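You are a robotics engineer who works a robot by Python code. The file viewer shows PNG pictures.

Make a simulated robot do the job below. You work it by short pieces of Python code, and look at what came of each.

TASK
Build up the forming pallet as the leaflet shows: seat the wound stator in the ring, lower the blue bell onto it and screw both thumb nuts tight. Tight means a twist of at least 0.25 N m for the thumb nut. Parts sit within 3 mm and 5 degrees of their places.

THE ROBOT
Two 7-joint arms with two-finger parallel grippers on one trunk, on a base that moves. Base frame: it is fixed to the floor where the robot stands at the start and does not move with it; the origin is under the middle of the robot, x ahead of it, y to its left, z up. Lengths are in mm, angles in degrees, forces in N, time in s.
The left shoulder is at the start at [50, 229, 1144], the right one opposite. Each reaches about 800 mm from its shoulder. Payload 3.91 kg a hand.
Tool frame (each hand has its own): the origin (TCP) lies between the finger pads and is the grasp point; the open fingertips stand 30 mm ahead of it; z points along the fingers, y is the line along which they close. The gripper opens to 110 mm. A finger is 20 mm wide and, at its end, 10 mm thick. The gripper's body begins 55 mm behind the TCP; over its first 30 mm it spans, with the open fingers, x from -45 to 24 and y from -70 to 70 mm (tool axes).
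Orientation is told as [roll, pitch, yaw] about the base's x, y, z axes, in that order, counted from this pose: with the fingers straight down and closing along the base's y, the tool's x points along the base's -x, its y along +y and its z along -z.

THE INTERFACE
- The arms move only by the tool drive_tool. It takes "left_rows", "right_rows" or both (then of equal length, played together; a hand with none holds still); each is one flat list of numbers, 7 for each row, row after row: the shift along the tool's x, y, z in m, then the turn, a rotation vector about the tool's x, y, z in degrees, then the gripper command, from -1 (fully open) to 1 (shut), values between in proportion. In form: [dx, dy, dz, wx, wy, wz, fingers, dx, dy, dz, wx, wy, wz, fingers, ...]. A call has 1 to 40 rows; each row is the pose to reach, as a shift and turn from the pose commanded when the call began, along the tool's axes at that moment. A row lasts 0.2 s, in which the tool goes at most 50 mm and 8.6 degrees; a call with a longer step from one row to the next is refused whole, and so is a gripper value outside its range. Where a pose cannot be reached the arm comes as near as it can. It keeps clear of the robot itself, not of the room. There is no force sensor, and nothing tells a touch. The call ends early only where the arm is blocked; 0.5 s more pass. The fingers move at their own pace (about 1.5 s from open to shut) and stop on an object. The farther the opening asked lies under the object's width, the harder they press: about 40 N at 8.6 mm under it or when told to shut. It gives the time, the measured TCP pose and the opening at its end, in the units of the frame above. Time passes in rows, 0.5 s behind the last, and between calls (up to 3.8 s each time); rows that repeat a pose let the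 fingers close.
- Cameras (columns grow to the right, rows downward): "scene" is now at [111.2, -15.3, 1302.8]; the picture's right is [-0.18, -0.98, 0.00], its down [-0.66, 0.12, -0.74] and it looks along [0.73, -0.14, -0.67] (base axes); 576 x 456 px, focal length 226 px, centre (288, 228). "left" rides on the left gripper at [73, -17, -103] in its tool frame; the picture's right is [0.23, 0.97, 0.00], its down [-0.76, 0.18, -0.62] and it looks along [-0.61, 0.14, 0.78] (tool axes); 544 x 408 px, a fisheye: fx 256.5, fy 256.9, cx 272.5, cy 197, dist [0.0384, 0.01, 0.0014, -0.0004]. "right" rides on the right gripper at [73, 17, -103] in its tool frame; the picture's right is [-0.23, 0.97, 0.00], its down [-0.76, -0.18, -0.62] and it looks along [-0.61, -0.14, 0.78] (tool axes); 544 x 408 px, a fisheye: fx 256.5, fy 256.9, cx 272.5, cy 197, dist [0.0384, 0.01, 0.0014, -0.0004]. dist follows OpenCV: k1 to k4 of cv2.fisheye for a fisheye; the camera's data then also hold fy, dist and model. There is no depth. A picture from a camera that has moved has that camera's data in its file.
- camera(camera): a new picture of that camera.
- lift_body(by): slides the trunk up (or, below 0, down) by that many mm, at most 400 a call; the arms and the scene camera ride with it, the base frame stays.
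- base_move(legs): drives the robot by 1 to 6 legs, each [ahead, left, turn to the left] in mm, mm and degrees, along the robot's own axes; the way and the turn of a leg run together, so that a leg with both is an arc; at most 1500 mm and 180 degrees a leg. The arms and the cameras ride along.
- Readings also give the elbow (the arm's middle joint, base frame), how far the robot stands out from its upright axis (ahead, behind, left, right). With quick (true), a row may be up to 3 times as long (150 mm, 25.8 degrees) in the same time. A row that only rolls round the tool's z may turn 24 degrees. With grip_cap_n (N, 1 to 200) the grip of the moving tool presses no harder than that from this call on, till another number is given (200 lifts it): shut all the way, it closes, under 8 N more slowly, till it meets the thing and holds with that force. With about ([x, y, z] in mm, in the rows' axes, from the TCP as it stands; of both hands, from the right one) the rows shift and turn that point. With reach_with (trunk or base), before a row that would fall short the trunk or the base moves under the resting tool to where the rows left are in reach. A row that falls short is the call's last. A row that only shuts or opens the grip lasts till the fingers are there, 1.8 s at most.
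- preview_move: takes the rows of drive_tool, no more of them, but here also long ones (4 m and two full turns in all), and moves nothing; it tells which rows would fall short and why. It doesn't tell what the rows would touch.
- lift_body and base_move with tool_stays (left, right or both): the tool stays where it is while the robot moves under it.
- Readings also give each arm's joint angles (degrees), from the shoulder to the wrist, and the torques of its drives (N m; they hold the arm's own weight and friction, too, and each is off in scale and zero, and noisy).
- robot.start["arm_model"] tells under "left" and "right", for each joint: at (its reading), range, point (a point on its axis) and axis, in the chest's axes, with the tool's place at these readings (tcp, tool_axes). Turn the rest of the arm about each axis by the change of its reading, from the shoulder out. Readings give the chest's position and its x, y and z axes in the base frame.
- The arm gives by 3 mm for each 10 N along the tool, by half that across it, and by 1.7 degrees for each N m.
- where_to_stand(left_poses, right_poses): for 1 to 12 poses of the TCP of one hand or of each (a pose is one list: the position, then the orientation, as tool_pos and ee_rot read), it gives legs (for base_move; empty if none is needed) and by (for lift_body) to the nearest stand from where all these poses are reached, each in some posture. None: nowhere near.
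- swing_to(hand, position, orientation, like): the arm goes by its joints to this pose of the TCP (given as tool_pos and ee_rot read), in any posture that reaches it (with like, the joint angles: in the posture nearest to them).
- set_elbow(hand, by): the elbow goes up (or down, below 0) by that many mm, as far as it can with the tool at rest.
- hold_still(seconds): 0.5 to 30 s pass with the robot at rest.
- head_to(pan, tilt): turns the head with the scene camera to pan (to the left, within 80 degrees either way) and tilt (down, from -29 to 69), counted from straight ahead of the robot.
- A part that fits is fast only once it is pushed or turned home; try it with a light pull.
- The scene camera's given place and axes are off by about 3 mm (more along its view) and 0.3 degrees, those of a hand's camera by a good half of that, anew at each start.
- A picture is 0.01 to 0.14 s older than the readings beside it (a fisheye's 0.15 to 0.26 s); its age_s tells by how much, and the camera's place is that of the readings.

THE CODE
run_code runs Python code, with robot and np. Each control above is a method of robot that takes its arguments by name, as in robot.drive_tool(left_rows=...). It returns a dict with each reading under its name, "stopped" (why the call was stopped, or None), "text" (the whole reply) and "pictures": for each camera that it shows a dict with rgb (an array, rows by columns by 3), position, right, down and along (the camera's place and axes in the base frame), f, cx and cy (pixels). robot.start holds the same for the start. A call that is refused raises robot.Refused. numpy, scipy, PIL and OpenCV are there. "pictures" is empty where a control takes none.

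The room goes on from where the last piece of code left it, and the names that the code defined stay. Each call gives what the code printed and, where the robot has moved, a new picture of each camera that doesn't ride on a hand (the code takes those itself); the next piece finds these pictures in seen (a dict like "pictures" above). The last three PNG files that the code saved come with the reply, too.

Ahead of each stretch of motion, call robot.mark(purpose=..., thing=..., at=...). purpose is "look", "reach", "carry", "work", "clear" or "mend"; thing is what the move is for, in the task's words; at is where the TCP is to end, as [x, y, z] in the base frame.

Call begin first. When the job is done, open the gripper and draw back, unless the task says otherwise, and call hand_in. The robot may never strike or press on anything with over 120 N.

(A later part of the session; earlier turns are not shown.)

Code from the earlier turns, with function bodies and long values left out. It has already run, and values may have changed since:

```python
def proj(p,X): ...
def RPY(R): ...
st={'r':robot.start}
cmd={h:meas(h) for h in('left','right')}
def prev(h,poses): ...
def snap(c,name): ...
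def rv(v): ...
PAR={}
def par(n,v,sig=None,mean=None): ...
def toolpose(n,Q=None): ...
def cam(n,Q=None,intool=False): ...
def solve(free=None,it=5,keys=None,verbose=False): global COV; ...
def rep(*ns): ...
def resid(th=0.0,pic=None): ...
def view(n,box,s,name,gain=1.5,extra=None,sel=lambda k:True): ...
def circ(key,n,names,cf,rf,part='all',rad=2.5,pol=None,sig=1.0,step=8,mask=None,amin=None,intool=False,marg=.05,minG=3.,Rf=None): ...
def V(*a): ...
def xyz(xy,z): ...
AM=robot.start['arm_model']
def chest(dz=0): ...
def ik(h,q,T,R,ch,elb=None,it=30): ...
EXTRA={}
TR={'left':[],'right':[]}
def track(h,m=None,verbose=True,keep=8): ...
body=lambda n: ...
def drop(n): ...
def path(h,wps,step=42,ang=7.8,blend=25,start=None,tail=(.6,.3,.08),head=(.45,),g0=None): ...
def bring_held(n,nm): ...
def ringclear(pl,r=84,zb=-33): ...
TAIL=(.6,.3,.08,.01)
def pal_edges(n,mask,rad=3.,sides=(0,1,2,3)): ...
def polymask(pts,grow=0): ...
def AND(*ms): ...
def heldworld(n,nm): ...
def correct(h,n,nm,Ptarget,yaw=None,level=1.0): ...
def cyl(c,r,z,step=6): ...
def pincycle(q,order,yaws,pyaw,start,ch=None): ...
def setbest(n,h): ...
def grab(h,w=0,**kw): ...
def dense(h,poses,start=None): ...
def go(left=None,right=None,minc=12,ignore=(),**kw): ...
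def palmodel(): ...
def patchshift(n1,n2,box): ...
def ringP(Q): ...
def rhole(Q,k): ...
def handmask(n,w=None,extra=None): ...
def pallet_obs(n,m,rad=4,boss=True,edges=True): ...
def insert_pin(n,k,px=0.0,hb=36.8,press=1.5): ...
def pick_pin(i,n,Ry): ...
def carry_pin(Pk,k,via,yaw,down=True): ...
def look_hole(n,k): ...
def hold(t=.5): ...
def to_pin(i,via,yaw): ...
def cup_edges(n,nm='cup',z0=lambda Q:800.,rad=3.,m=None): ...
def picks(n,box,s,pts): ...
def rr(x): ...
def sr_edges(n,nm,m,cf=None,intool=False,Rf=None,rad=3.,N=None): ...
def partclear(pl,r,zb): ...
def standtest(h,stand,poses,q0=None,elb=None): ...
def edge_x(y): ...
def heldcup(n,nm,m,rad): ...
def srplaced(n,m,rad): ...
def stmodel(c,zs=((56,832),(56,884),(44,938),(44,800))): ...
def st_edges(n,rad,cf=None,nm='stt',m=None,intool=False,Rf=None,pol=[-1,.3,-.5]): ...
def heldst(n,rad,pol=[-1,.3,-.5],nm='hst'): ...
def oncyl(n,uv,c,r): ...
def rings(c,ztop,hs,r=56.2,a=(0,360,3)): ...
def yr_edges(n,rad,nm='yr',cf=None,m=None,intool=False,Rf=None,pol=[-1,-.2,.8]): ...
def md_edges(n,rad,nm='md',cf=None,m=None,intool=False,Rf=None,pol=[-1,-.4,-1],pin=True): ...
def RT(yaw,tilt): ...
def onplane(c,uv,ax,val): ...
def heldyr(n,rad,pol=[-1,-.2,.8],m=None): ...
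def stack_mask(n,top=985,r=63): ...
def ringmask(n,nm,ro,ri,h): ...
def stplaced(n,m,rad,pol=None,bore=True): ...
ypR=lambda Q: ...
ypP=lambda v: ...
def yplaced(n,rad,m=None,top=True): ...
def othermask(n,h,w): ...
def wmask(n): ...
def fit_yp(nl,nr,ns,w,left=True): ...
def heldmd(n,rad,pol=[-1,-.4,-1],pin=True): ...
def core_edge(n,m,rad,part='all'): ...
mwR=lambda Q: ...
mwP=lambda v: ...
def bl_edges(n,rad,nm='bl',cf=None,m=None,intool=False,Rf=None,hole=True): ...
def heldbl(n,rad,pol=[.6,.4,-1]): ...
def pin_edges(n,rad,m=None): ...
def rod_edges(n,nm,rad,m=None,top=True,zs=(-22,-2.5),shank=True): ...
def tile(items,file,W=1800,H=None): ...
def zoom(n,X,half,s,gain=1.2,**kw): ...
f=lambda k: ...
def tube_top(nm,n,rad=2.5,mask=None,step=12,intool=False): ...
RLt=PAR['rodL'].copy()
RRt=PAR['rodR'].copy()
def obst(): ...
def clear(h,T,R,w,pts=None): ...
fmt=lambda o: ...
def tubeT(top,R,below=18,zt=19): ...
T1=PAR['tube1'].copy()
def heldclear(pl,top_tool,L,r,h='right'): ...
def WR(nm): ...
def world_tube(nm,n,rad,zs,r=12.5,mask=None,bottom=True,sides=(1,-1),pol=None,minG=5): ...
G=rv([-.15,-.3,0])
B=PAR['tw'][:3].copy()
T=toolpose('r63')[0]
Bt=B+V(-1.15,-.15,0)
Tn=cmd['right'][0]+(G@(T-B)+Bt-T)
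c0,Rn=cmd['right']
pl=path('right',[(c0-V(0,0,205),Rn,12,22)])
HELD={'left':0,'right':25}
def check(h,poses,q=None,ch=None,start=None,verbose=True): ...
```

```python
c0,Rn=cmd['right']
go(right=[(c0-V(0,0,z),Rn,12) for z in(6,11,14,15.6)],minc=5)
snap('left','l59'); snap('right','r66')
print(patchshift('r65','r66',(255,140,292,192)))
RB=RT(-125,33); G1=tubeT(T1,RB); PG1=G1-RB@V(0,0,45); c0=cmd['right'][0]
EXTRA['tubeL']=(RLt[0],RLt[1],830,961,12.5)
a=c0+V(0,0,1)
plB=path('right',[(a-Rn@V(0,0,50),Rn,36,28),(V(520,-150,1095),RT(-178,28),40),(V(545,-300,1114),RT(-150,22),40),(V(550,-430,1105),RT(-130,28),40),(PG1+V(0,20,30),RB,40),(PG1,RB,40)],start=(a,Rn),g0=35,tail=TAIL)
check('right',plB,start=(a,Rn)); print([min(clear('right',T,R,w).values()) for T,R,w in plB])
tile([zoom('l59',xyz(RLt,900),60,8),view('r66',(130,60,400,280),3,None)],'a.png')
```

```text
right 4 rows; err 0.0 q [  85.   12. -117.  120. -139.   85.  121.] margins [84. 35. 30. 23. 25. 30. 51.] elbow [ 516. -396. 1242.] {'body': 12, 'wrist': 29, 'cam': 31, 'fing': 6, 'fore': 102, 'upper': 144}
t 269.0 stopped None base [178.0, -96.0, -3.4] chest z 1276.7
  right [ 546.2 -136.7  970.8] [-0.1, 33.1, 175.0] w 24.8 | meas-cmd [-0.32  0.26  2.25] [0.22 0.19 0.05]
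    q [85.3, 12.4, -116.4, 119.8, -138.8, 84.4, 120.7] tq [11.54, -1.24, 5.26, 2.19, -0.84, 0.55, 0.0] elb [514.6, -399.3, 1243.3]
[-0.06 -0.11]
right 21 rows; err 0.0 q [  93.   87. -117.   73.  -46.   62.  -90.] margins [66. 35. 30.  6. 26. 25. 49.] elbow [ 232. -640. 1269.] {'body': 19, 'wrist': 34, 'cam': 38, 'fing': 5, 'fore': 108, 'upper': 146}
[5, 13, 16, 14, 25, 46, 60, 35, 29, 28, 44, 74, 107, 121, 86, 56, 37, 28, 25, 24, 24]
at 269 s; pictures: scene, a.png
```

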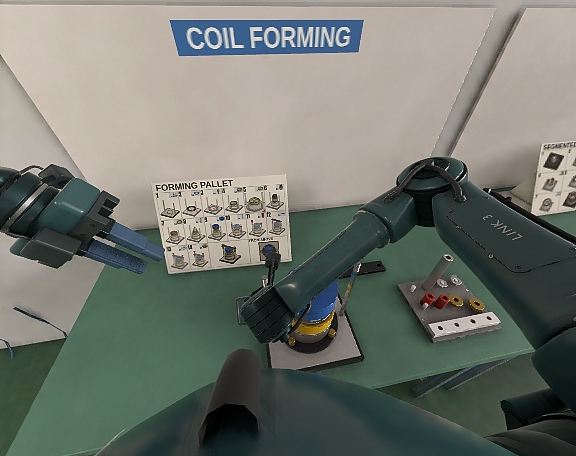

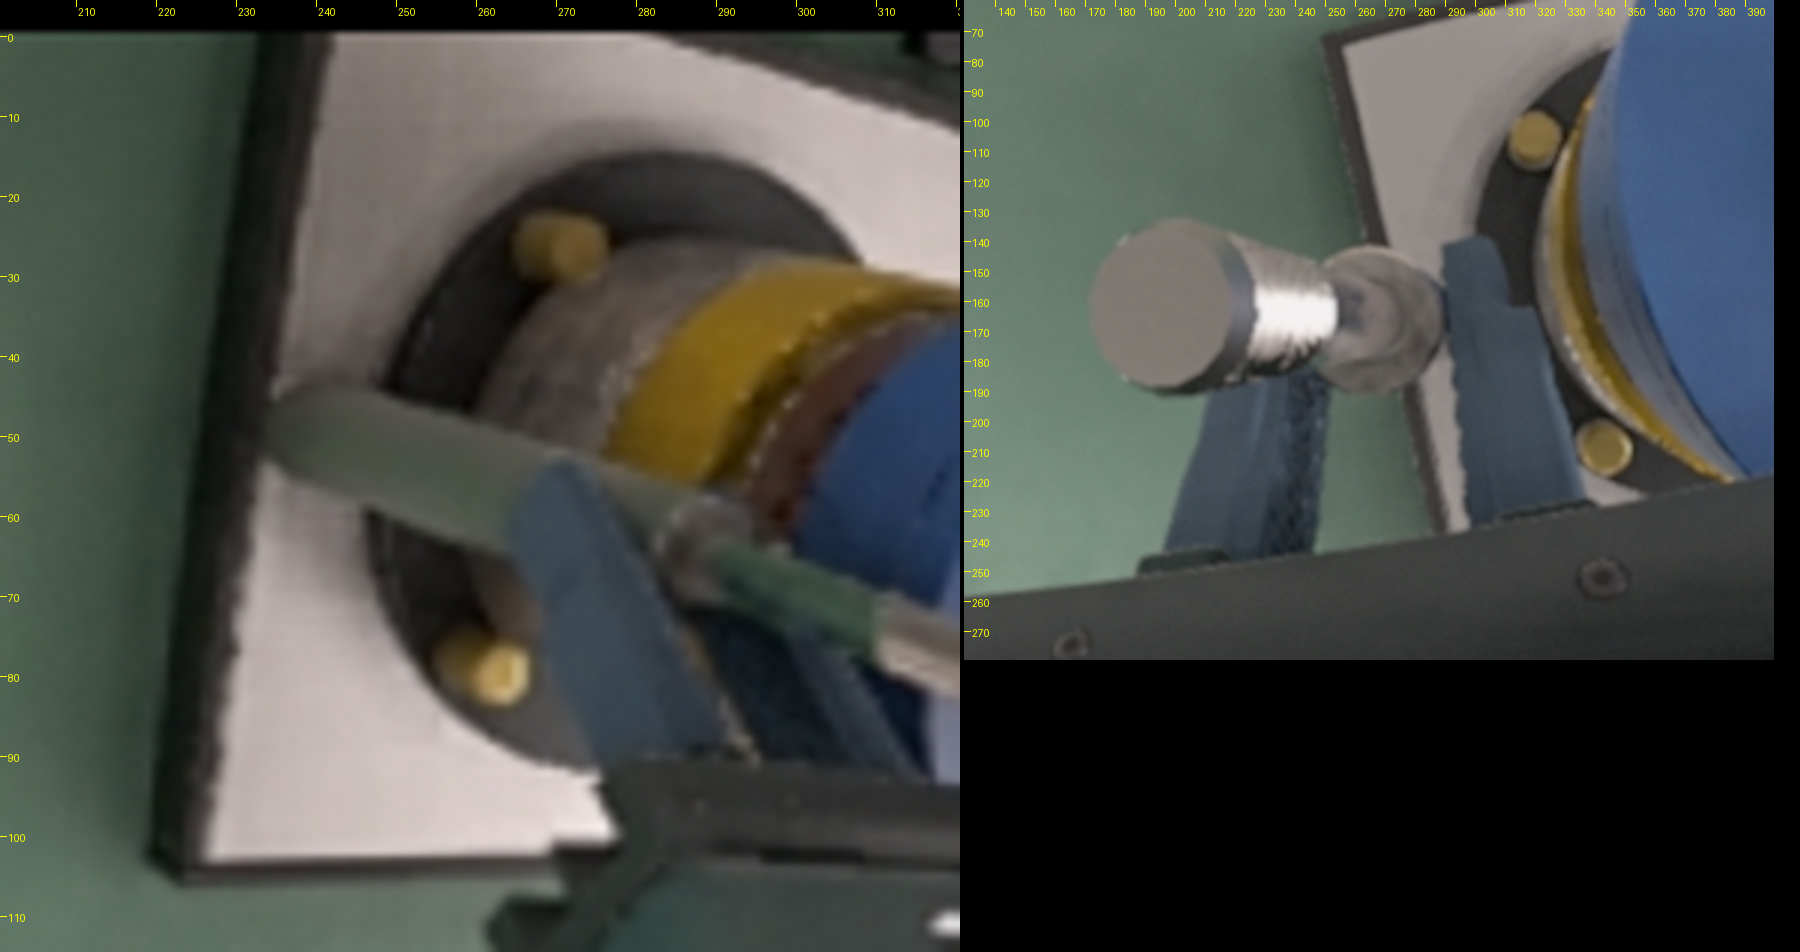

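```python
plB=path('right',[(a-Rn@V(0,0,50),Rn,35,28),(V(524,-150,1098),RT(-178,24),40),(V(570,-290,1114),RT(-152,16),40),(V(565,-430,1105),RT(-132,24),40),(PG1+V(0,20,30),RB,40),(PG1,RB,40)],start=(a,Rn),g0=35,tail=TAIL)
HELD['right']=0
q,w,e=check('right',plB,start=(a,Rn)); 
robot.mark(purpose='clear',thing='steel tube',at=[float(v) for v in a-Rn@V(0,0,50)])
go(right=[(a,Rn,35)],minc=3)
robot.mark(purpose='reach',thing='second steel tube',at=[float(v) for v in G1])
go(right=plB,minc=4)
TR['right']=[]; track('right')
n='r67'; snap('right',n); m=handmask(n)
for rad in(4,2):
    tube_top('tube1',n,rad,m,step=8); solve(['n_'+n])
T,R=toolpose(n); print('tube in tool',R.T@(PAR['tube1']-T)); rep('n_'+n); resid(0,n)
view(n,(0,0,544,300),3,'a.png',gain=1.2); snap('left','l60'); snap('scene','s44')
```

```text
right 21 rows; err 0.0 q [  88.   87. -111.   73.  -47.   63.  -89.] margins [68. 35. 31. 12. 26. 25. 49.] elbow [ 231. -640. 1268.] {'body': 19, 'wrist': 34, 'cam': 38, 'fing': 5, 'fore': 108, 'upper': 146}
right 1 rows; err 0.0 q [  85.   12. -117.  120. -139.   85.  121.] margins [85. 35. 30. 24. 25. 30. 51.] elbow [ 515. -396. 1242.] {'body': 13, 'wrist': 29, 'cam': 32, 'fing': 5, 'fore': 102, 'upper': 144}
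t 269.6 stopped None base [178.0, -96.0, -3.4] chest z 1276.6
  right [ 546.3 -136.6  970.8] [-0.1, 33.1, 175.0] w 34.8 | meas-cmd [-0.22  0.36  1.25] [0.22 0.19 0.05]
    q [85.3, 12.3, -116.3, 119.8, -138.8, 84.5, 120.7] tq [11.76, -0.19, 4.79, 2.22, -0.65, 0.39, 0.06] elb [514.6, -399.3, 1243.3]
right 21 rows; err 0.0 q [  88.   87. -111.   73.  -47.   63.  -89.] margins [68. 35. 31. 12. 26. 25. 49.] elbow [ 231. -640. 1268.] {'body': 19, 'wrist': 34, 'cam': 38, 'fing': 5, 'fore': 108, 'upper': 146}
t 274.0 stopped None base [178.0, -96.0, -3.4] chest z 1280.5
  right [ 546.1 -663.1  996.5] [0.0, 33.0, -125.1] w 39.7 | meas-cmd [-1.47  0.56 -0.28] [-0.   0.  -0.1]
    q [80.0, 86.8, -103.4, 72.8, -47.3, 62.3, -89.2] tq [6.81, 1.98, 5.4, 0.59, 0.33, -0.02, 0.01] elb [232.8, -642.0, 1267.4]
track right [-1.33  0.39 -0.78 -0.08  0.01 -0.08] resid [0. 0. 0.] [-0.  0.  0.]
tube in tool [10.76  1.62 48.19]
n_r67 [-0.03  0.04  0.06  0.    0.    0.  ] +- [0.14 0.16 0.38 0.08 0.08 0.08]
(('tube1', 'o'), 'r67') rms 0.48 med 0.16 n 36
(('tube1', 'i'), 'r67') rms 0.47 med 0.06 n 30
at 274 s; pictures: scene, a.png
```

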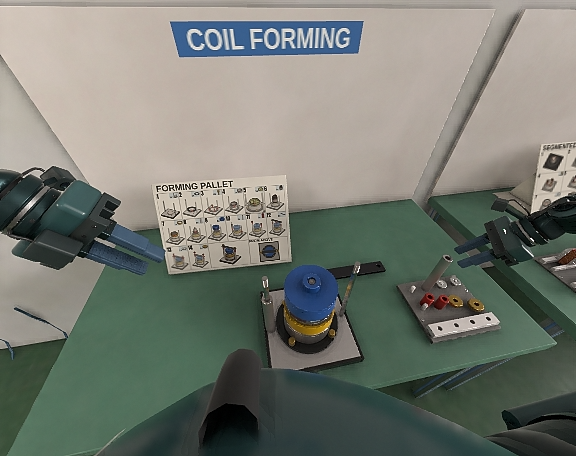

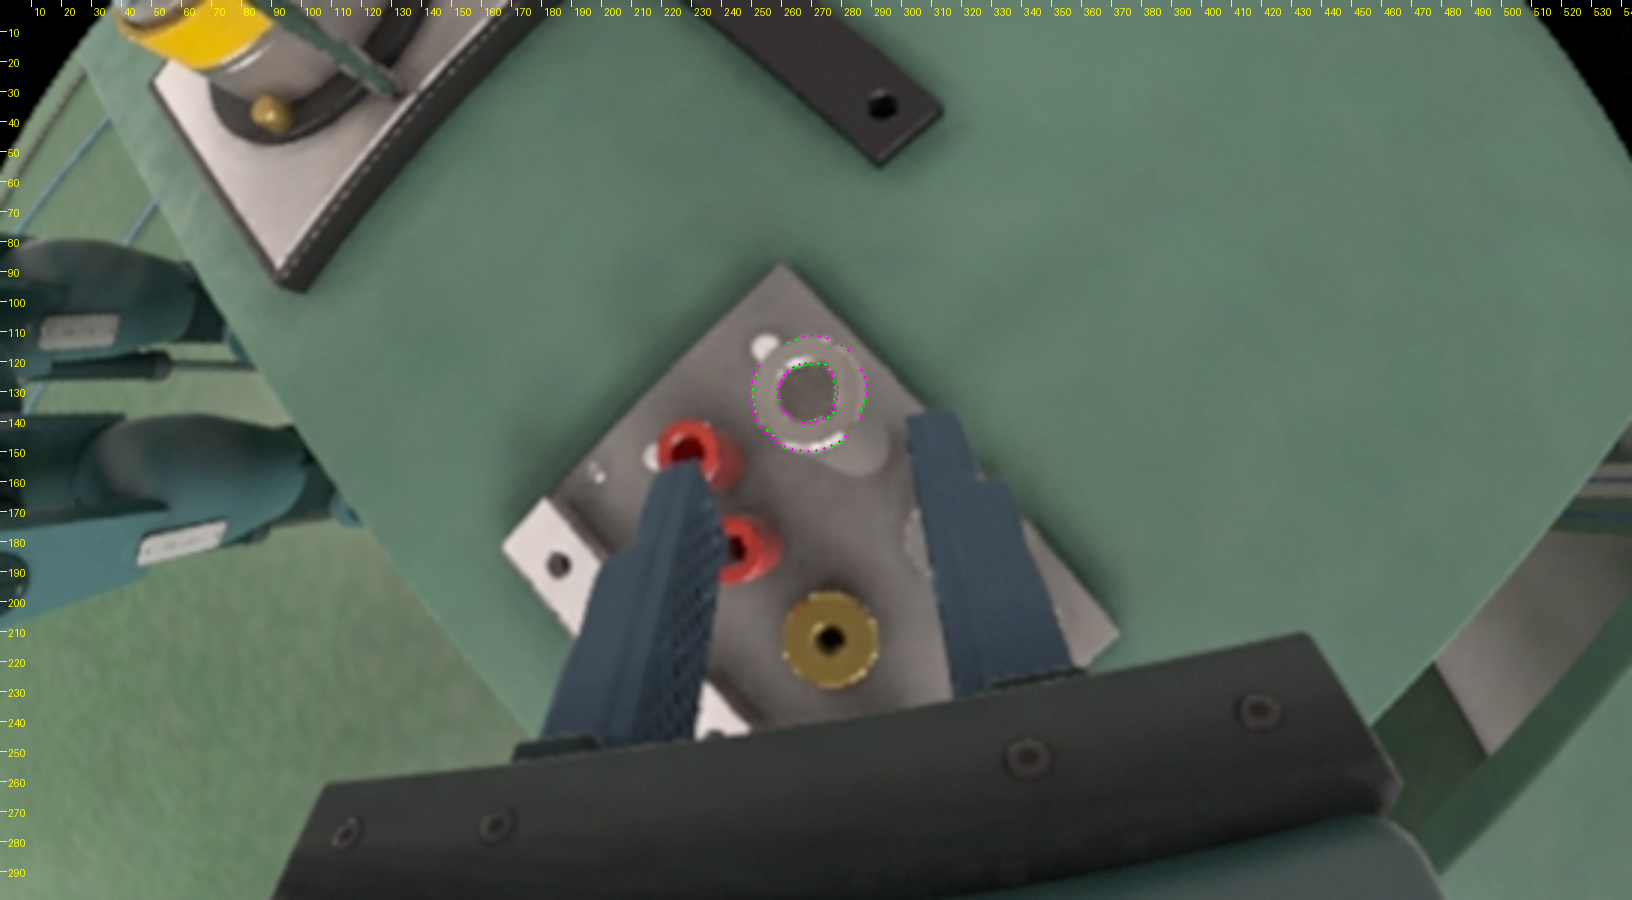

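```python
EXTRA.pop('tube1'); off=cmd['right'][0]-toolpose('r67')[0]
G1=tubeT(T1,RB)+off
go(right=path('right',[(G1,RB,34,22)],tail=TAIL),minc=8)
n='r68'; snap('right',n); m=handmask(n)
for rad in(3,2):
    tube_top('tube1',n,rad,m,step=8); solve(['n_'+n])
T,R=toolpose(n); x=R.T@(PAR['tube1']-T); print('tube in tool',x); rep('n_'+n); resid(0,n)
if abs(x[1])<1.2 and abs(x[0]-9.8)<2:
    print(grab('right',12)); HELD['right']=25; snap('right','r69')
    tile([zoom(k,PAR['tube1'],70,6) for k in('r68','r69')],'a.png')
    tt=V(x[0],0,x[2]); H1=xyz(RRt,1054+6+150)-RB@tt+off+V(-.5,0,0); c0=cmd['right'][0]
    pl=path('right',[(c0+V(0,0,12),RB,12,16),(c0+V(0,0,62),RB,12,32),(V(552,-470,1195),RB,12),(V(544,-385,1220),RB,12),(H1+V(0,-8,10),RB,12),(H1,RB,12,15)],tail=TAIL,blend=40)
    check('right',pl); print(heldclear(pl,tt,150,12.5)); prev('right',pl); print(H1)
else: zoom(n,PAR['tube1'],70,6).save('a.png')
```

```text
right 6 rows; err 0.0 q [  76.   82. -106.   72.  -43.   56.  -91.] margins [ 91.  61.  41.  70. 118.  54.  81.] elbow [ 253. -638. 1260.] {'body': 270, 'wrist': 308, 'cam': 287, 'fing': 264, 'fore': 357, 'upper': 340}
t 275.5 stopped None base [178.0, -96.0, -3.4] chest z 1280.5
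  right [ 561.5 -645.2  959.2] [0.0, 33.1, -125.0] w 34.7 | meas-cmd [-0.38 -1.37 -0.15] [ 0.08 -0.06 -0.  ]
    q [75.4, 82.1, -104.9, 71.4, -43.6, 56.3, -91.2] tq [7.3, 2.68, 5.19, 0.11, 0.45, 0.02, -0.02] elb [253.1, -637.5, 1258.9]
tube in tool [10.91 -0.46  5.2 ]
n_r68 [-0.34 -0.05  0.01 -0.   -0.    0.  ] +- [0.13 0.13 0.37 0.08 0.08 0.08]
(('tube1', 'o'), 'r68') rms 0.76 med -0.02 n 29
(('tube1', 'i'), 'r68') rms 1.20 med -0.48 n 27
t 276.3 stopped None base [178.0, -96.0, -3.4] chest z 1280.5
  right [ 562.5 -644.5  960.8] [0.0, 33.1, -125.0] w 24.2 | meas-cmd [ 0.62 -0.67  1.45] [ 0.08 -0.06 -0.  ]
    q [75.4, 82.2, -104.8, 71.4, -43.6, 56.4, -91.1] tq [7.35, 2.95, 4.91, 0.09, 0.32, 0.0, 0.0] elb [253.1, -637.5, 1258.9]
24.2
right 16 rows; err 0.0 q [101.  79. -82. 129. -73.  70.  -8.] margins [69. 54. 42. 15. 91. 40. 82.] elbow [ 270. -635. 1297.] {'body': 191, 'wrist': 220, 'cam': 269, 'fing': 124, 'fore': 301, 'upper': 341}
[278 278 278 278 277 276 275 274 268 263 257 251 246 240 234 229 223 217 212 206 200 195 189 183 178 172 166 160 155 149 143 138 132 125 119 113 107 100  93
  85  78  71  64  57  49  43  36  28  21  16  15  10   7   6   6]
every row is in reach
[ 539.96 -348.15 1208.73]
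at 276 s; pictures: scene, a.png
```

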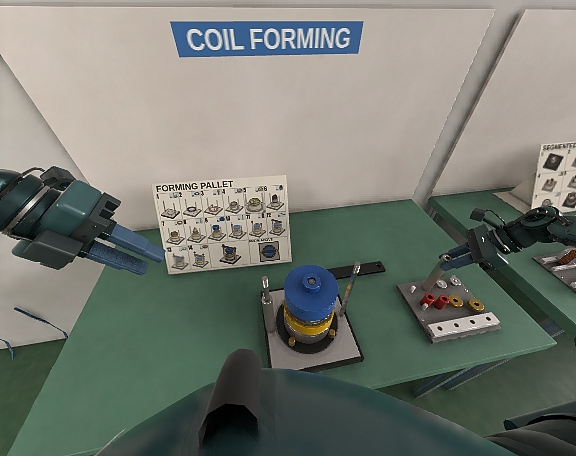

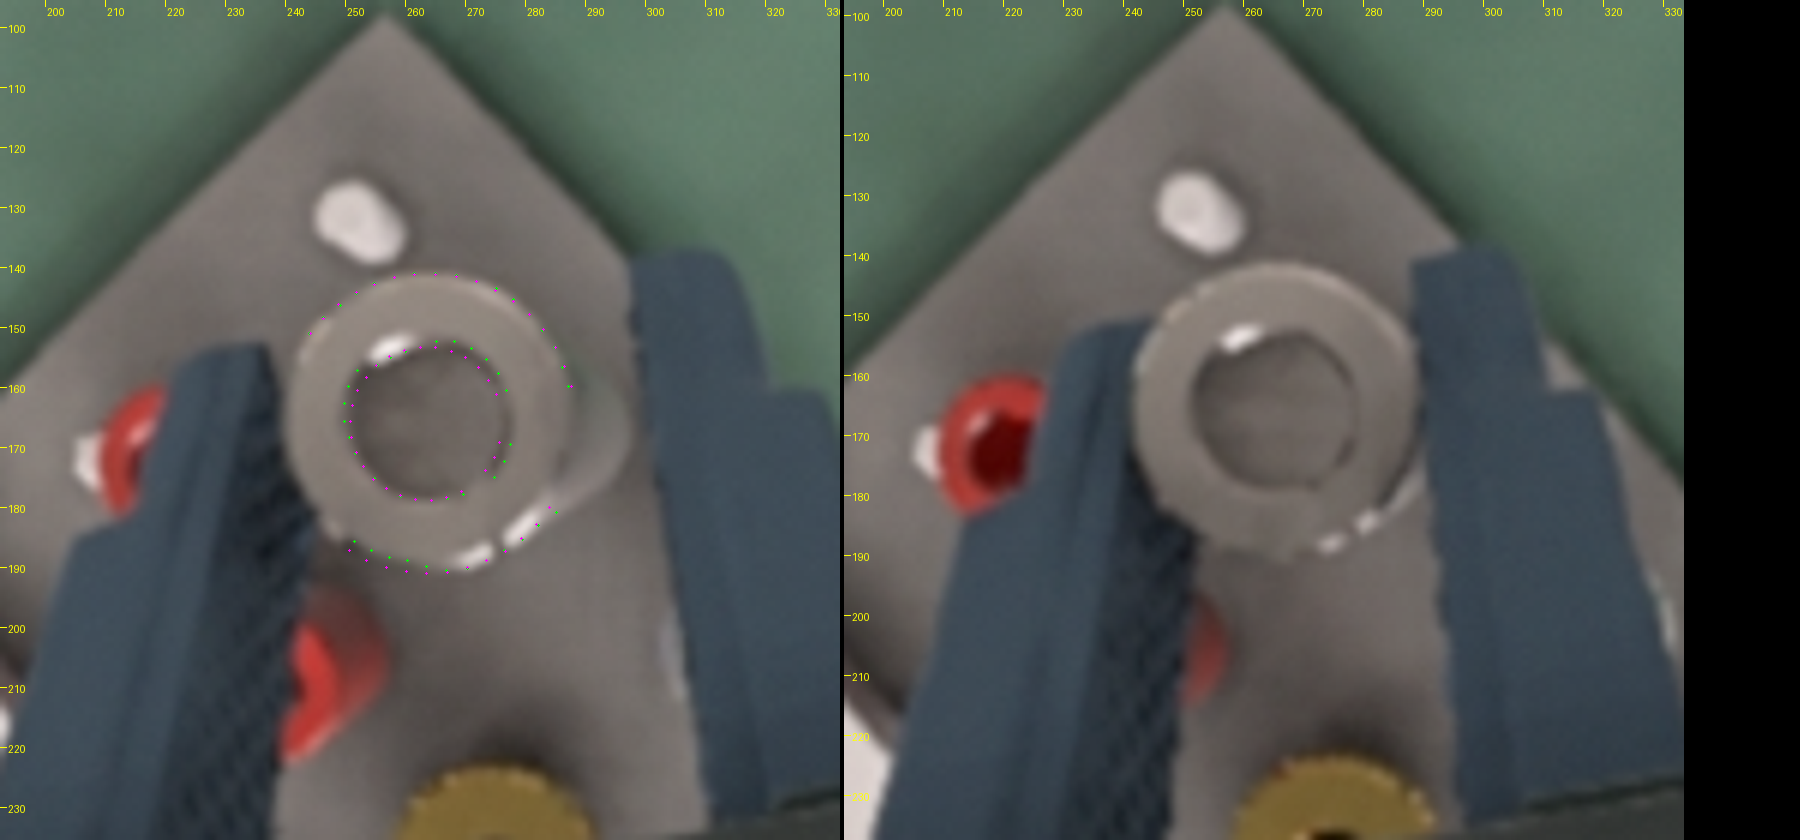

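```python
robot.mark(purpose='carry',thing='second steel tube',at=[540,-348,972])
go(right=pl)
snap('right','r70'); snap('left','l61'); snap('scene','s45')
tile([zoom('s45',RRt+V(0,0,40),45,9),zoom('l61',RRt+V(0,0,40),45,9),view('r70',(0,0,544,300),3,None)],'a.png')
```

```text
right 16 rows; err 0.0 q [101.  79. -82. 129. -73.  70.  -8.] margins [69. 54. 42. 15. 91. 40. 82.] elbow [ 270. -635. 1297.] {'body': 191, 'wrist': 220, 'cam': 269, 'fing': 124, 'fore': 301, 'upper': 341}
t 279.6 stopped None base [178.0, -96.0, -3.4] chest z 1280.7
  right [ 540.9 -350.7 1208.9] [-0.1, 33.0, -125.1] w 23.9 | meas-cmd [ 0.94 -2.55  0.17] [ 0.05  0.07 -0.05]
    q [99.8, 79.5, -81.4, 128.4, -72.5, 70.3, -8.0] tq [8.23, -2.15, 6.3, -0.72, 0.04, -0.95, -0.05] elb [269.9, -634.3, 1295.7]
at 280 s; pictures: scene, a.png
```

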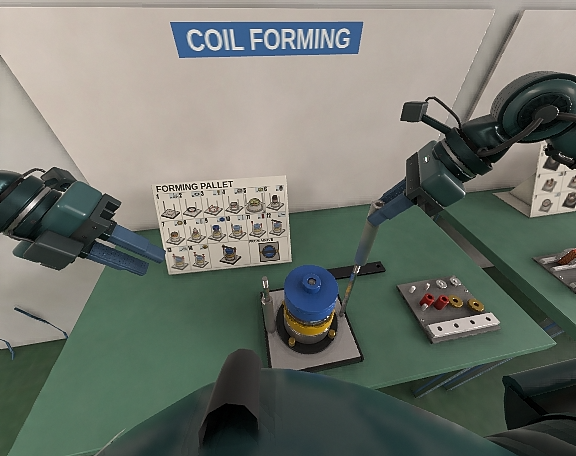

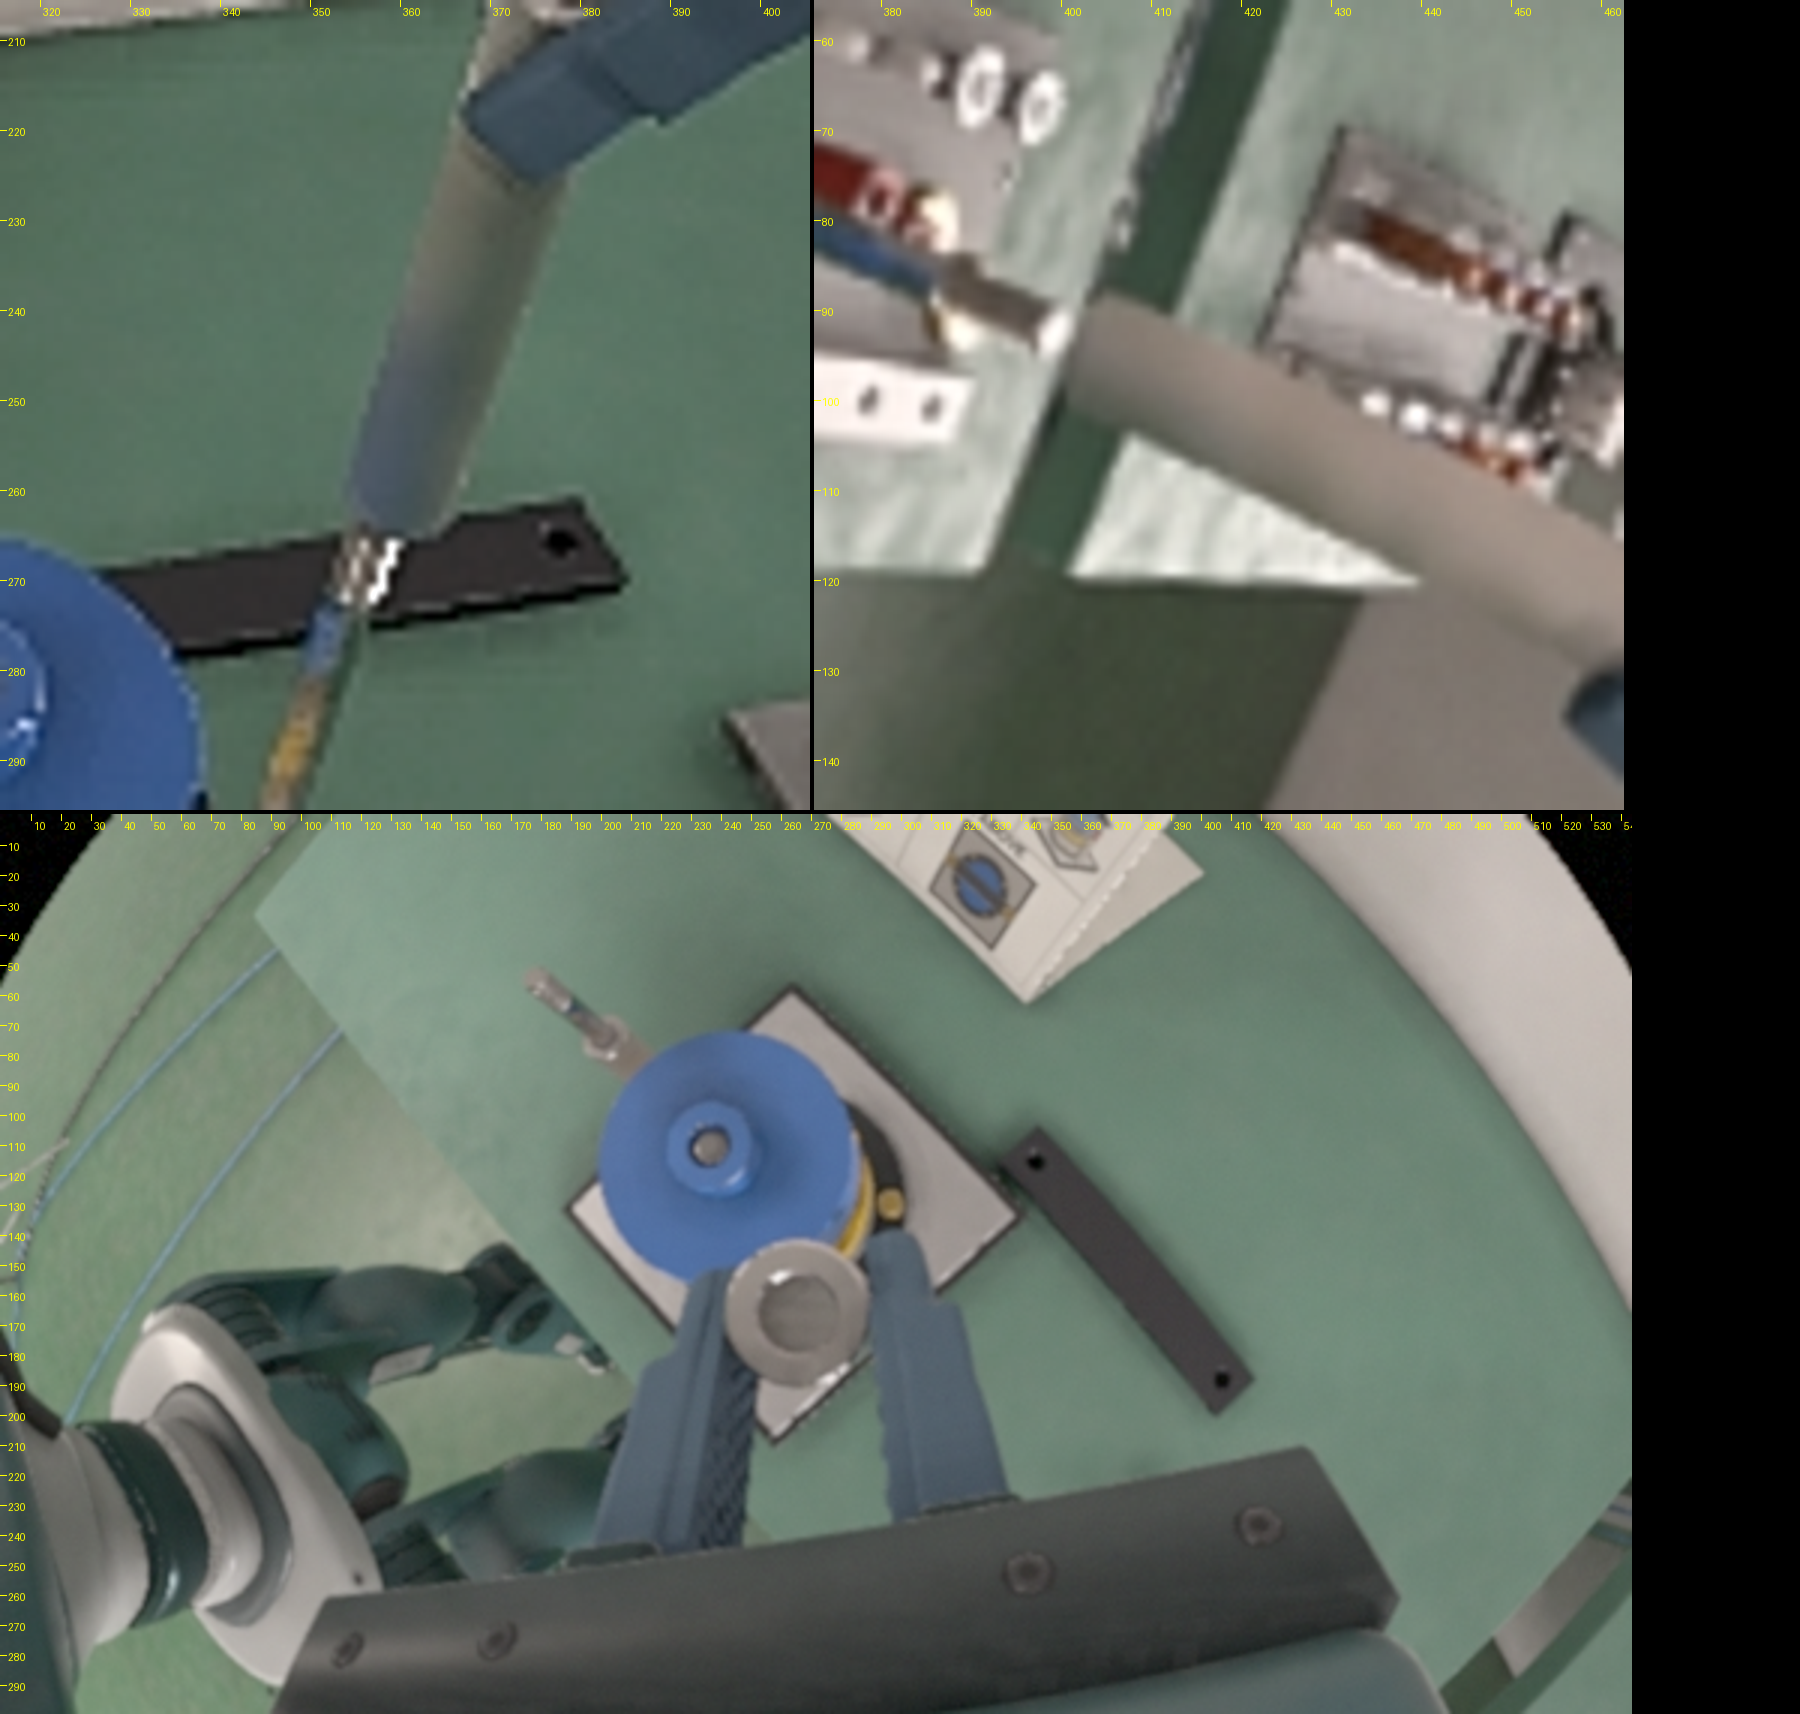

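```python
par('tx',[*xyz(RRt,1060),0,0],[5,5,3,2,2]); par('rR2',PAR['rodR'],[1,1,.3])
for n in('l61','s45'): par('txr'+n,[12.3],[.4])
def tubemask(n,P,top=973): return polymask(proj(cam(n),np.vstack([cyl(P,13,z,20) for z in(823,top)])),2)
for rad in(3,2,2):
    world_tube('tx','l61',rad,np.arange(2,110,4)); rod_edges('l61','rR2',min(rad,2),zs=(-17,-2),top=False)
    world_tube('tx','s45',rad,np.arange(2,105,4)); rod_edges('s45','rR2',1.5,top=False,zs=(-23,-6))
    rod_edges('s44','rR2',1.5,zs=(-23,-2))
    for n in('l61','s45','s44'): pallet_obs(n,AND(stack_mask(n,996,62),tubemask(n,RLt),body(n) if n[0]=='l' else (lambda uv:uv[:,0]>0)),rad,boss=False)
    m=AND(handmask('r70'),stack_mask('r70',996,62),polymask(proj(cam('r70'),cyl(PAR['tx'],14,1210)),3)); pallet_obs('r70',m,rad,boss=False)
    circ(('tx','t'),'r70',['tx'],lambda Q:Q['tx'][:3]+WR('tx')(Q)@V(0,0,150),lambda Q:12.2,'all',rad,step=8,minG=6,Rf=WR('tx'),mask=handmask('r70'))
    solve(['tx','txrl61','txrs45','n_l61','n_s45','n_s44','n_r70','rR2'])
rep('tx','txrl61','txrs45','n_l61','n_s45','n_r70','rR2','rodR')
for n in('l61','s45','r70'): resid(0,n)
print('bottom - rod',PAR['tx'][:3]-PAR['rR2'],PAR['tx'][:3]-PAR['rodR'])
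T,R=toolpose('r70'); print('by kinematics',T+R@tt-V(0,0,150)-PAR['rodR'],RPY(R))
tile([zoom('s45',RRt+V(0,0,15),22,20,gain=1),zoom('l61',RRt+V(0,0,20),24,18,gain=1),zoom('s44',RRt,12,36,gain=1)],'a.png')
```

```text
tx [ 546.45 -339.54 1061.41    0.76    0.5 ] +- [0.54 0.86 0.74 0.4  0.27]
txrl61 [12.32] +- [0.24]
txrs45 [11.99] +- [0.24]
n_l61 [ 0.08 -0.18  0.07 -0.06 -0.03  0.  ] +- [0.34 0.35 0.37 0.05 0.05 0.06]
n_s45 [-0.07  0.01  0.06  0.01  0.02 -0.  ] +- [0.45 0.46 0.48 0.05 0.05 0.08]
n_r70 [-0.11 -0.17 -0.16 -0.09  0.04 -0.01] +- [0.32 0.35 0.38 0.06 0.05 0.07]
rR2 [ 546.96 -338.72 1053.92] +- [0.44 0.52 0.29]
rodR [ 547.08 -338.09 1053.92] +- None
((('tx', 's'), 1), 'l61') rms 0.19 med -0.01 n 20
((('tx', 's'), -1), 'l61') rms 0.62 med -0.08 n 24
(('tx', 'b'), 'l61') rms 0.70 med 0.09 n 16
((('rR2', 'th'), 1), 'l61') rms 0.70 med 0.72 n 10
((('rR2', 'th'), -1), 'l61') rms 0.27 med 0.22 n 10
(('bringP', 'ot'), 'l61') rms 0.06 med 0.02 n 17
(('bringP', 'ob'), 'l61') rms 0.34 med 0.32 n 26
(('pal', 'e', 0), 'l61') rms 0.12 med -0.04 n 19
(('pal', 'e', 1), 'l61') rms 0.27 med -0.22 n 26
(('pal', 'e', 2), 'l61') rms 0.19 med -0.07 n 34
(('pal', 'e', 3), 'l61') rms 0.26 med 0.26 n 4
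((('tx', 's'), 1), 's45') rms 0.46 med 0.17 n 26
((('tx', 's'), -1), 's45') rms 0.27 med 0.15 n 20
(('tx', 'b'), 's45') rms 0.54 med -0.19 n 11
((('rR2', 'th'), 1), 's45') rms 0.13 med -0.12 n 12
((('rR2', 'th'), -1), 's45') rms 0.96 med 1.00 n 12
(('bringP', 'ot'), 's45') rms 0.16 med 0.04 n 12
(('bringP', 'ob'), 's45') rms 0.37 med 0.22 n 29
(('pal', 'e', 0), 's45') rms 0.11 med -0.10 n 5
(('pal', 'e', 1), 's45') rms 0.18 med 0.08 n 13
(('pal', 'e', 2), 's45') rms 0.17 med -0.03 n 28
(('pal', 'e', 3), 's45') rms 0.21 med 0.07 n 22
(('bringP', 'ot'), 'r70') rms 0.22 med 0.02 n 11
(('pal', 'e', 0), 'r70') rms 0.14 med -0.12 n 35
(('pal', 'e', 1), 'r70') rms 0.54 med -0.54 n 5
(('pal', 'e', 2), 'r70') rms 0.14 med -0.15 n 12
(('pal', 'e', 3), 'r70') rms 0.43 med 0.40 n 13
(('tx', 't'), 'r70') rms 0.77 med -0.15 n 20
bottom - rod [-0.51 -0.82  7.48] [-0.63 -1.45  7.48]
by kinematics [ 0.17 -2.99  6.53] [  -0.09   32.94 -125.12]
at 280 s; pictures: a.png
```

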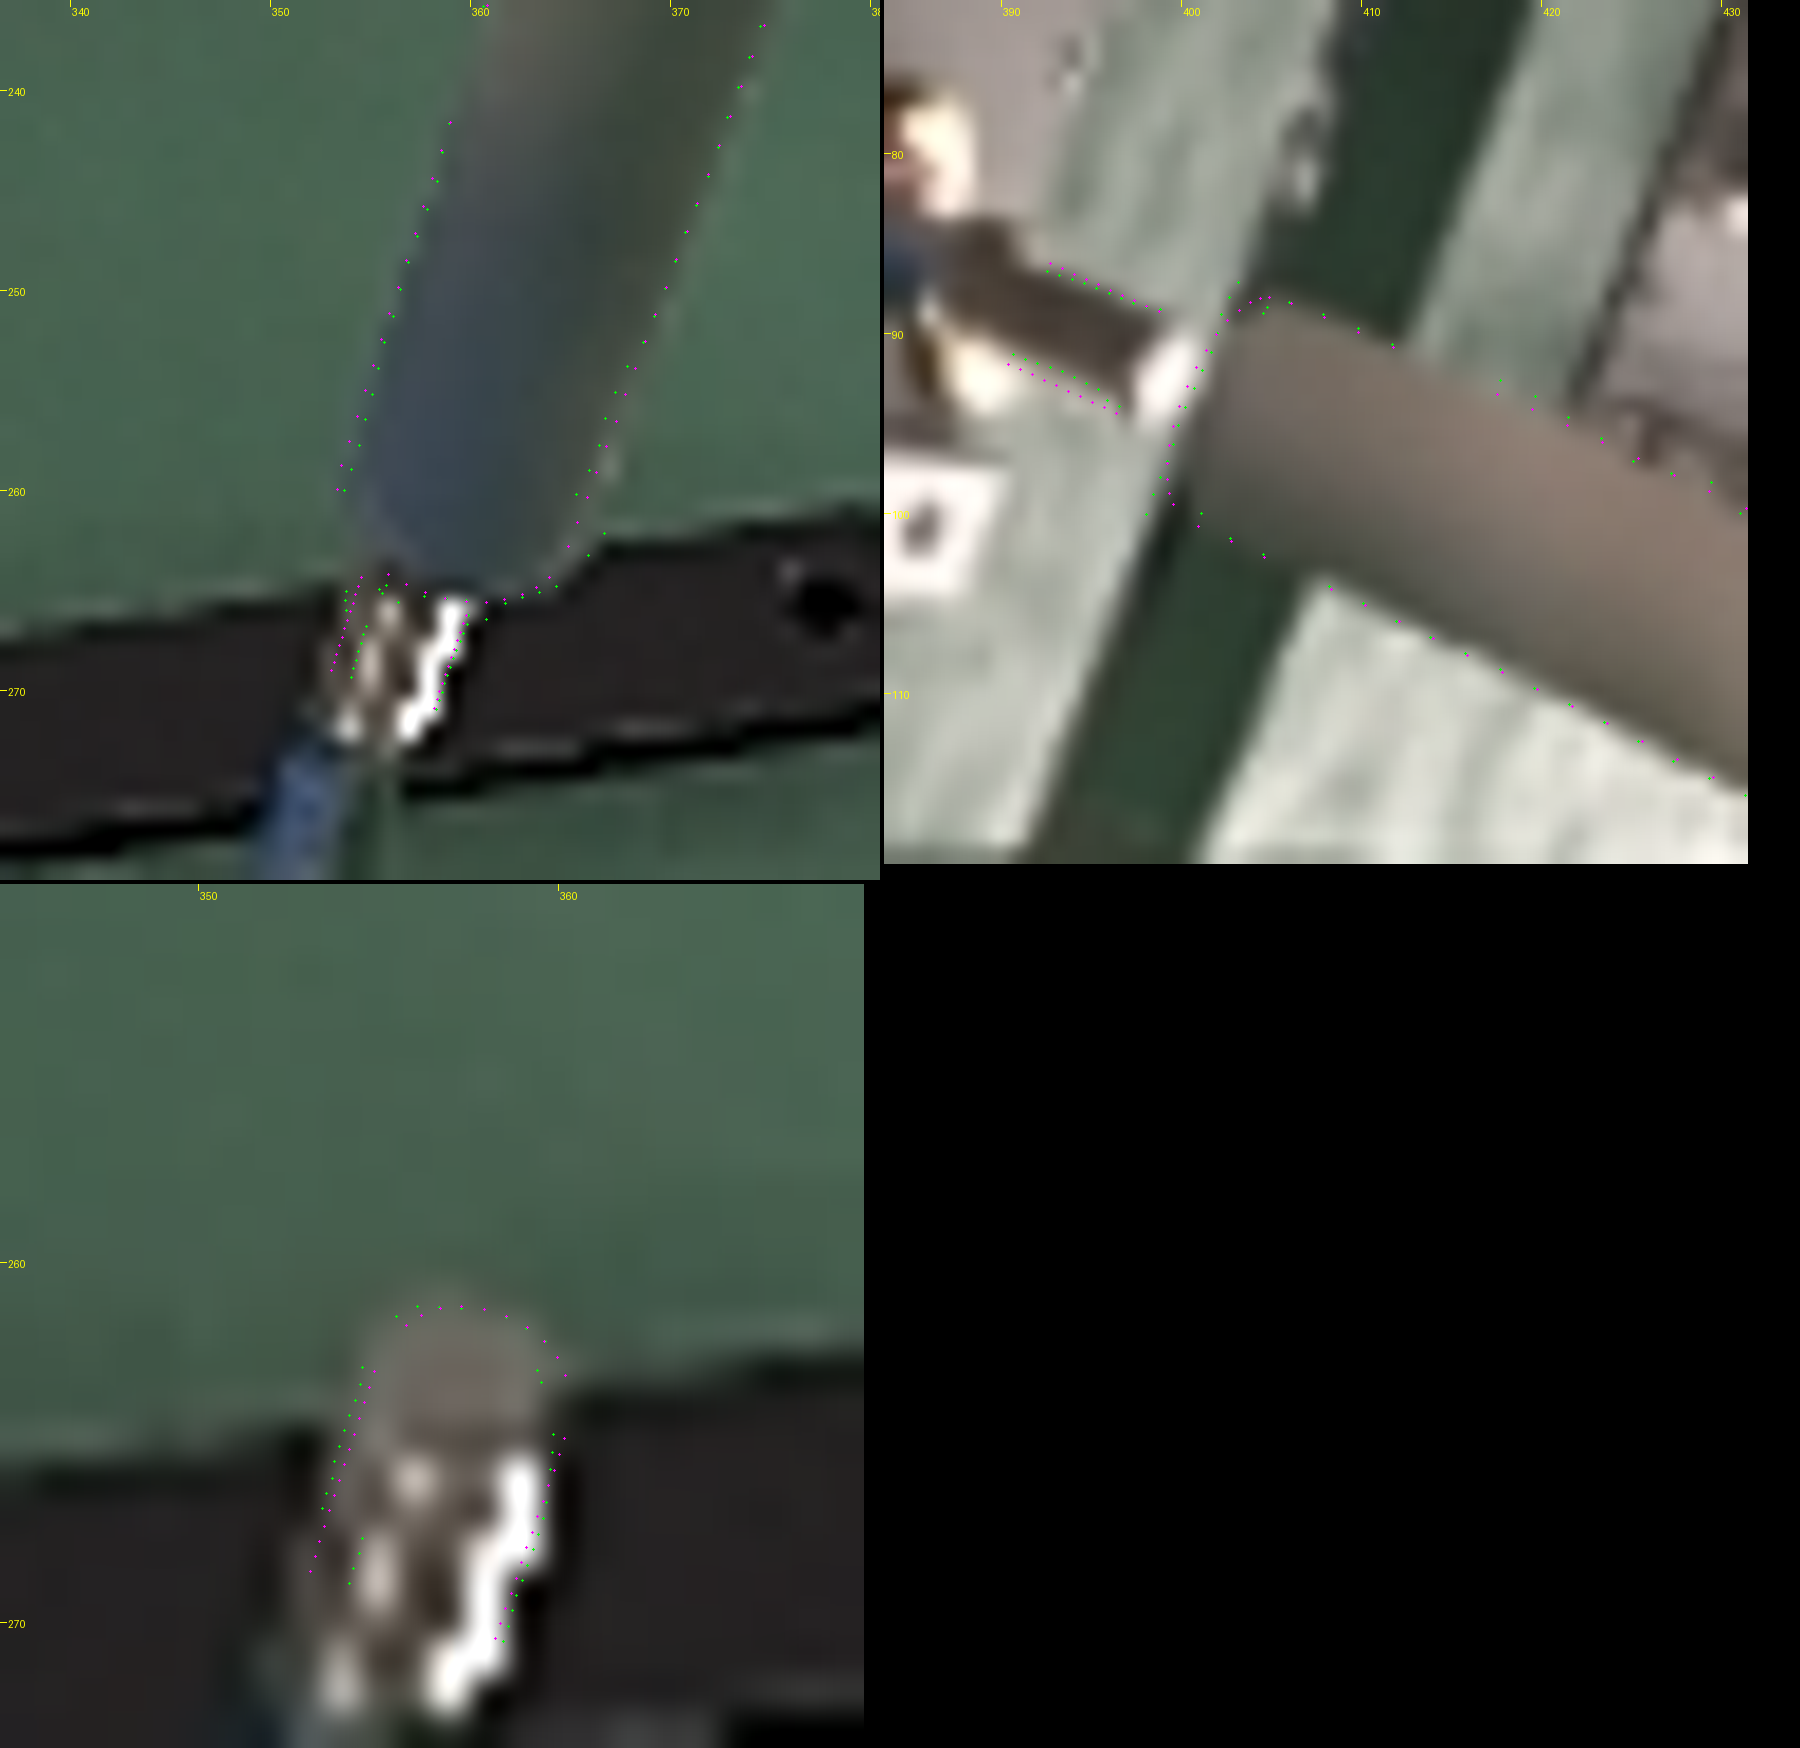

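```python
G=rv([-.25,-.25,0]); B=V(546.8,-340.6,1061); T=toolpose('r70')[0]
Bt=B+V(.2,2.0,0)
Tn=cmd['right'][0]+(G@(T-B)+Bt-T); Rn=G@cmd['right'][1]
pl=[(Tn-V(0,0,z),Rn,12) for z in(1.5,4,6.5,9,11.5,14)]
go(right=pl)
snap('left','l62'); snap('right','r71'); snap('scene','s46')
print(patchshift('r70','r71',(245,145,285,185)),patchshift('l61','l62',(470,118,500,150)))
tile([zoom('s46',RRt+V(0,0,15),22,20,gain=1),zoom('l62',RRt+V(0,0,20),24,18,gain=1)],'a.png')
```

```text
right 6 rows; err 0.0 q [ 98.  80. -83. 130. -75.  68.  -7.] margins [ 70.  67.  64.  14.  89.  45. 165.] elbow [ 270. -637. 1294.] {'body': 178, 'wrist': 206, 'cam': 255, 'fing': 110, 'fore': 287, 'upper': 341}
t 281.3 stopped None base [178.0, -96.0, -3.4] chest z 1280.7
  right [ 540.3 -347.7 1196.4] [-0.1, 33.2, -125.1] w 23.9 | meas-cmd [ 0.79 -2.19  1.66] [ 0.46  0.2  -0.04]
    q [98.1, 79.8, -82.3, 129.6, -74.3, 68.2, -7.9] tq [8.16, -1.23, 6.4, -0.47, 0.12, -0.75, -0.02] elb [269.0, -638.9, 1293.3]
[ 0.01 -0.  ] [-3.39  0.74]
at 281 s; pictures: scene, a.png
```

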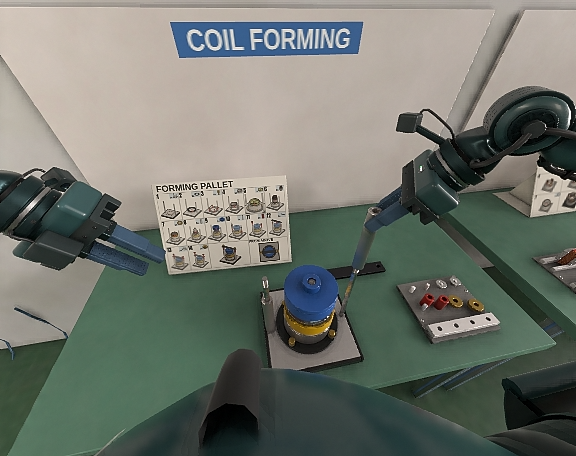

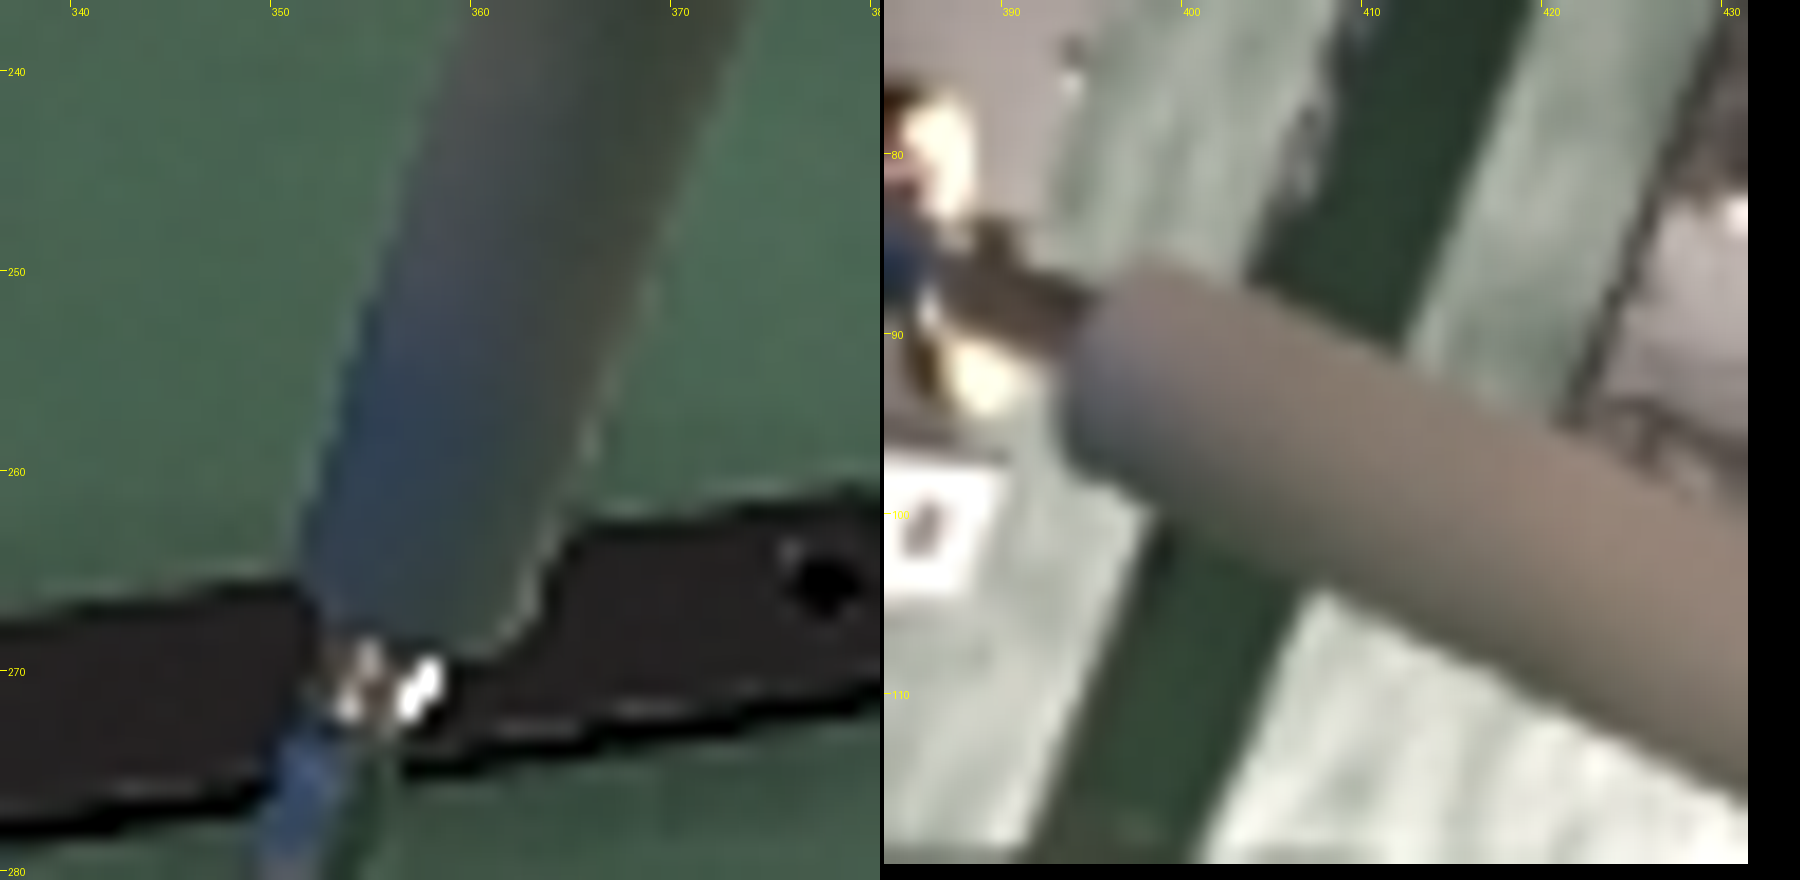

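```python
c0,Rn=cmd['right']
pl=path('right',[(xyz(c0,990),Rn,12,24),(xyz(c0,970.0),Rn,12,7)],blend=0)
go(right=pl,minc=5)
snap('left','l63'); snap('right','r72'); snap('scene','s47')
print(patchshift('r71','r72',(262,140,292,192)))
tile([zoom('s47',xyz(RRt,930),55,8),view('r72',(130,60,400,280),3,None)],'a.png')
ps=['r1','r7','r43','r54','r60','r67','r63','s47','r20']
tile([zoom(n,(PAR['slv0']+PAR['slv1'])/2-V(0,0,15),50 if n[0]=='r' else 25,5 if n[0]=='r' else 10,extra=np.array([PAR['slv0'],PAR['slv1']]),sel=lambda k:False) for n in ps],'b.png',W=1530)
```

```text
right 14 rows; err 0.0 q [  72.   75. -103.  124. -108.   36.   -7.] margins [ 73.  66.  44.  12.  56.  48. 163.] elbow [ 289. -631. 1246.] {'body': 13, 'wrist': 27, 'cam': 32, 'fing': 5, 'fore': 100, 'upper': 329}
t 284.4 stopped None base [178.0, -96.0, -3.4] chest z 1282.8
  right [ 540.2 -347.1  973.1] [0.3, 32.8, -125.0] w 23.9 | meas-cmd [ 0.69 -1.59  3.1 ] [-0.06  0.16 -0.16]
    q [71.9, 75.0, -101.9, 123.8, -106.9, 36.1, -7.9] tq [7.51, 1.08, 5.48, 4.07, 0.38, -0.88, -0.15] elb [287.1, -630.2, 1245.6]
[-0.06  0.14]
at 284 s; pictures: scene, a.png, b.png
```

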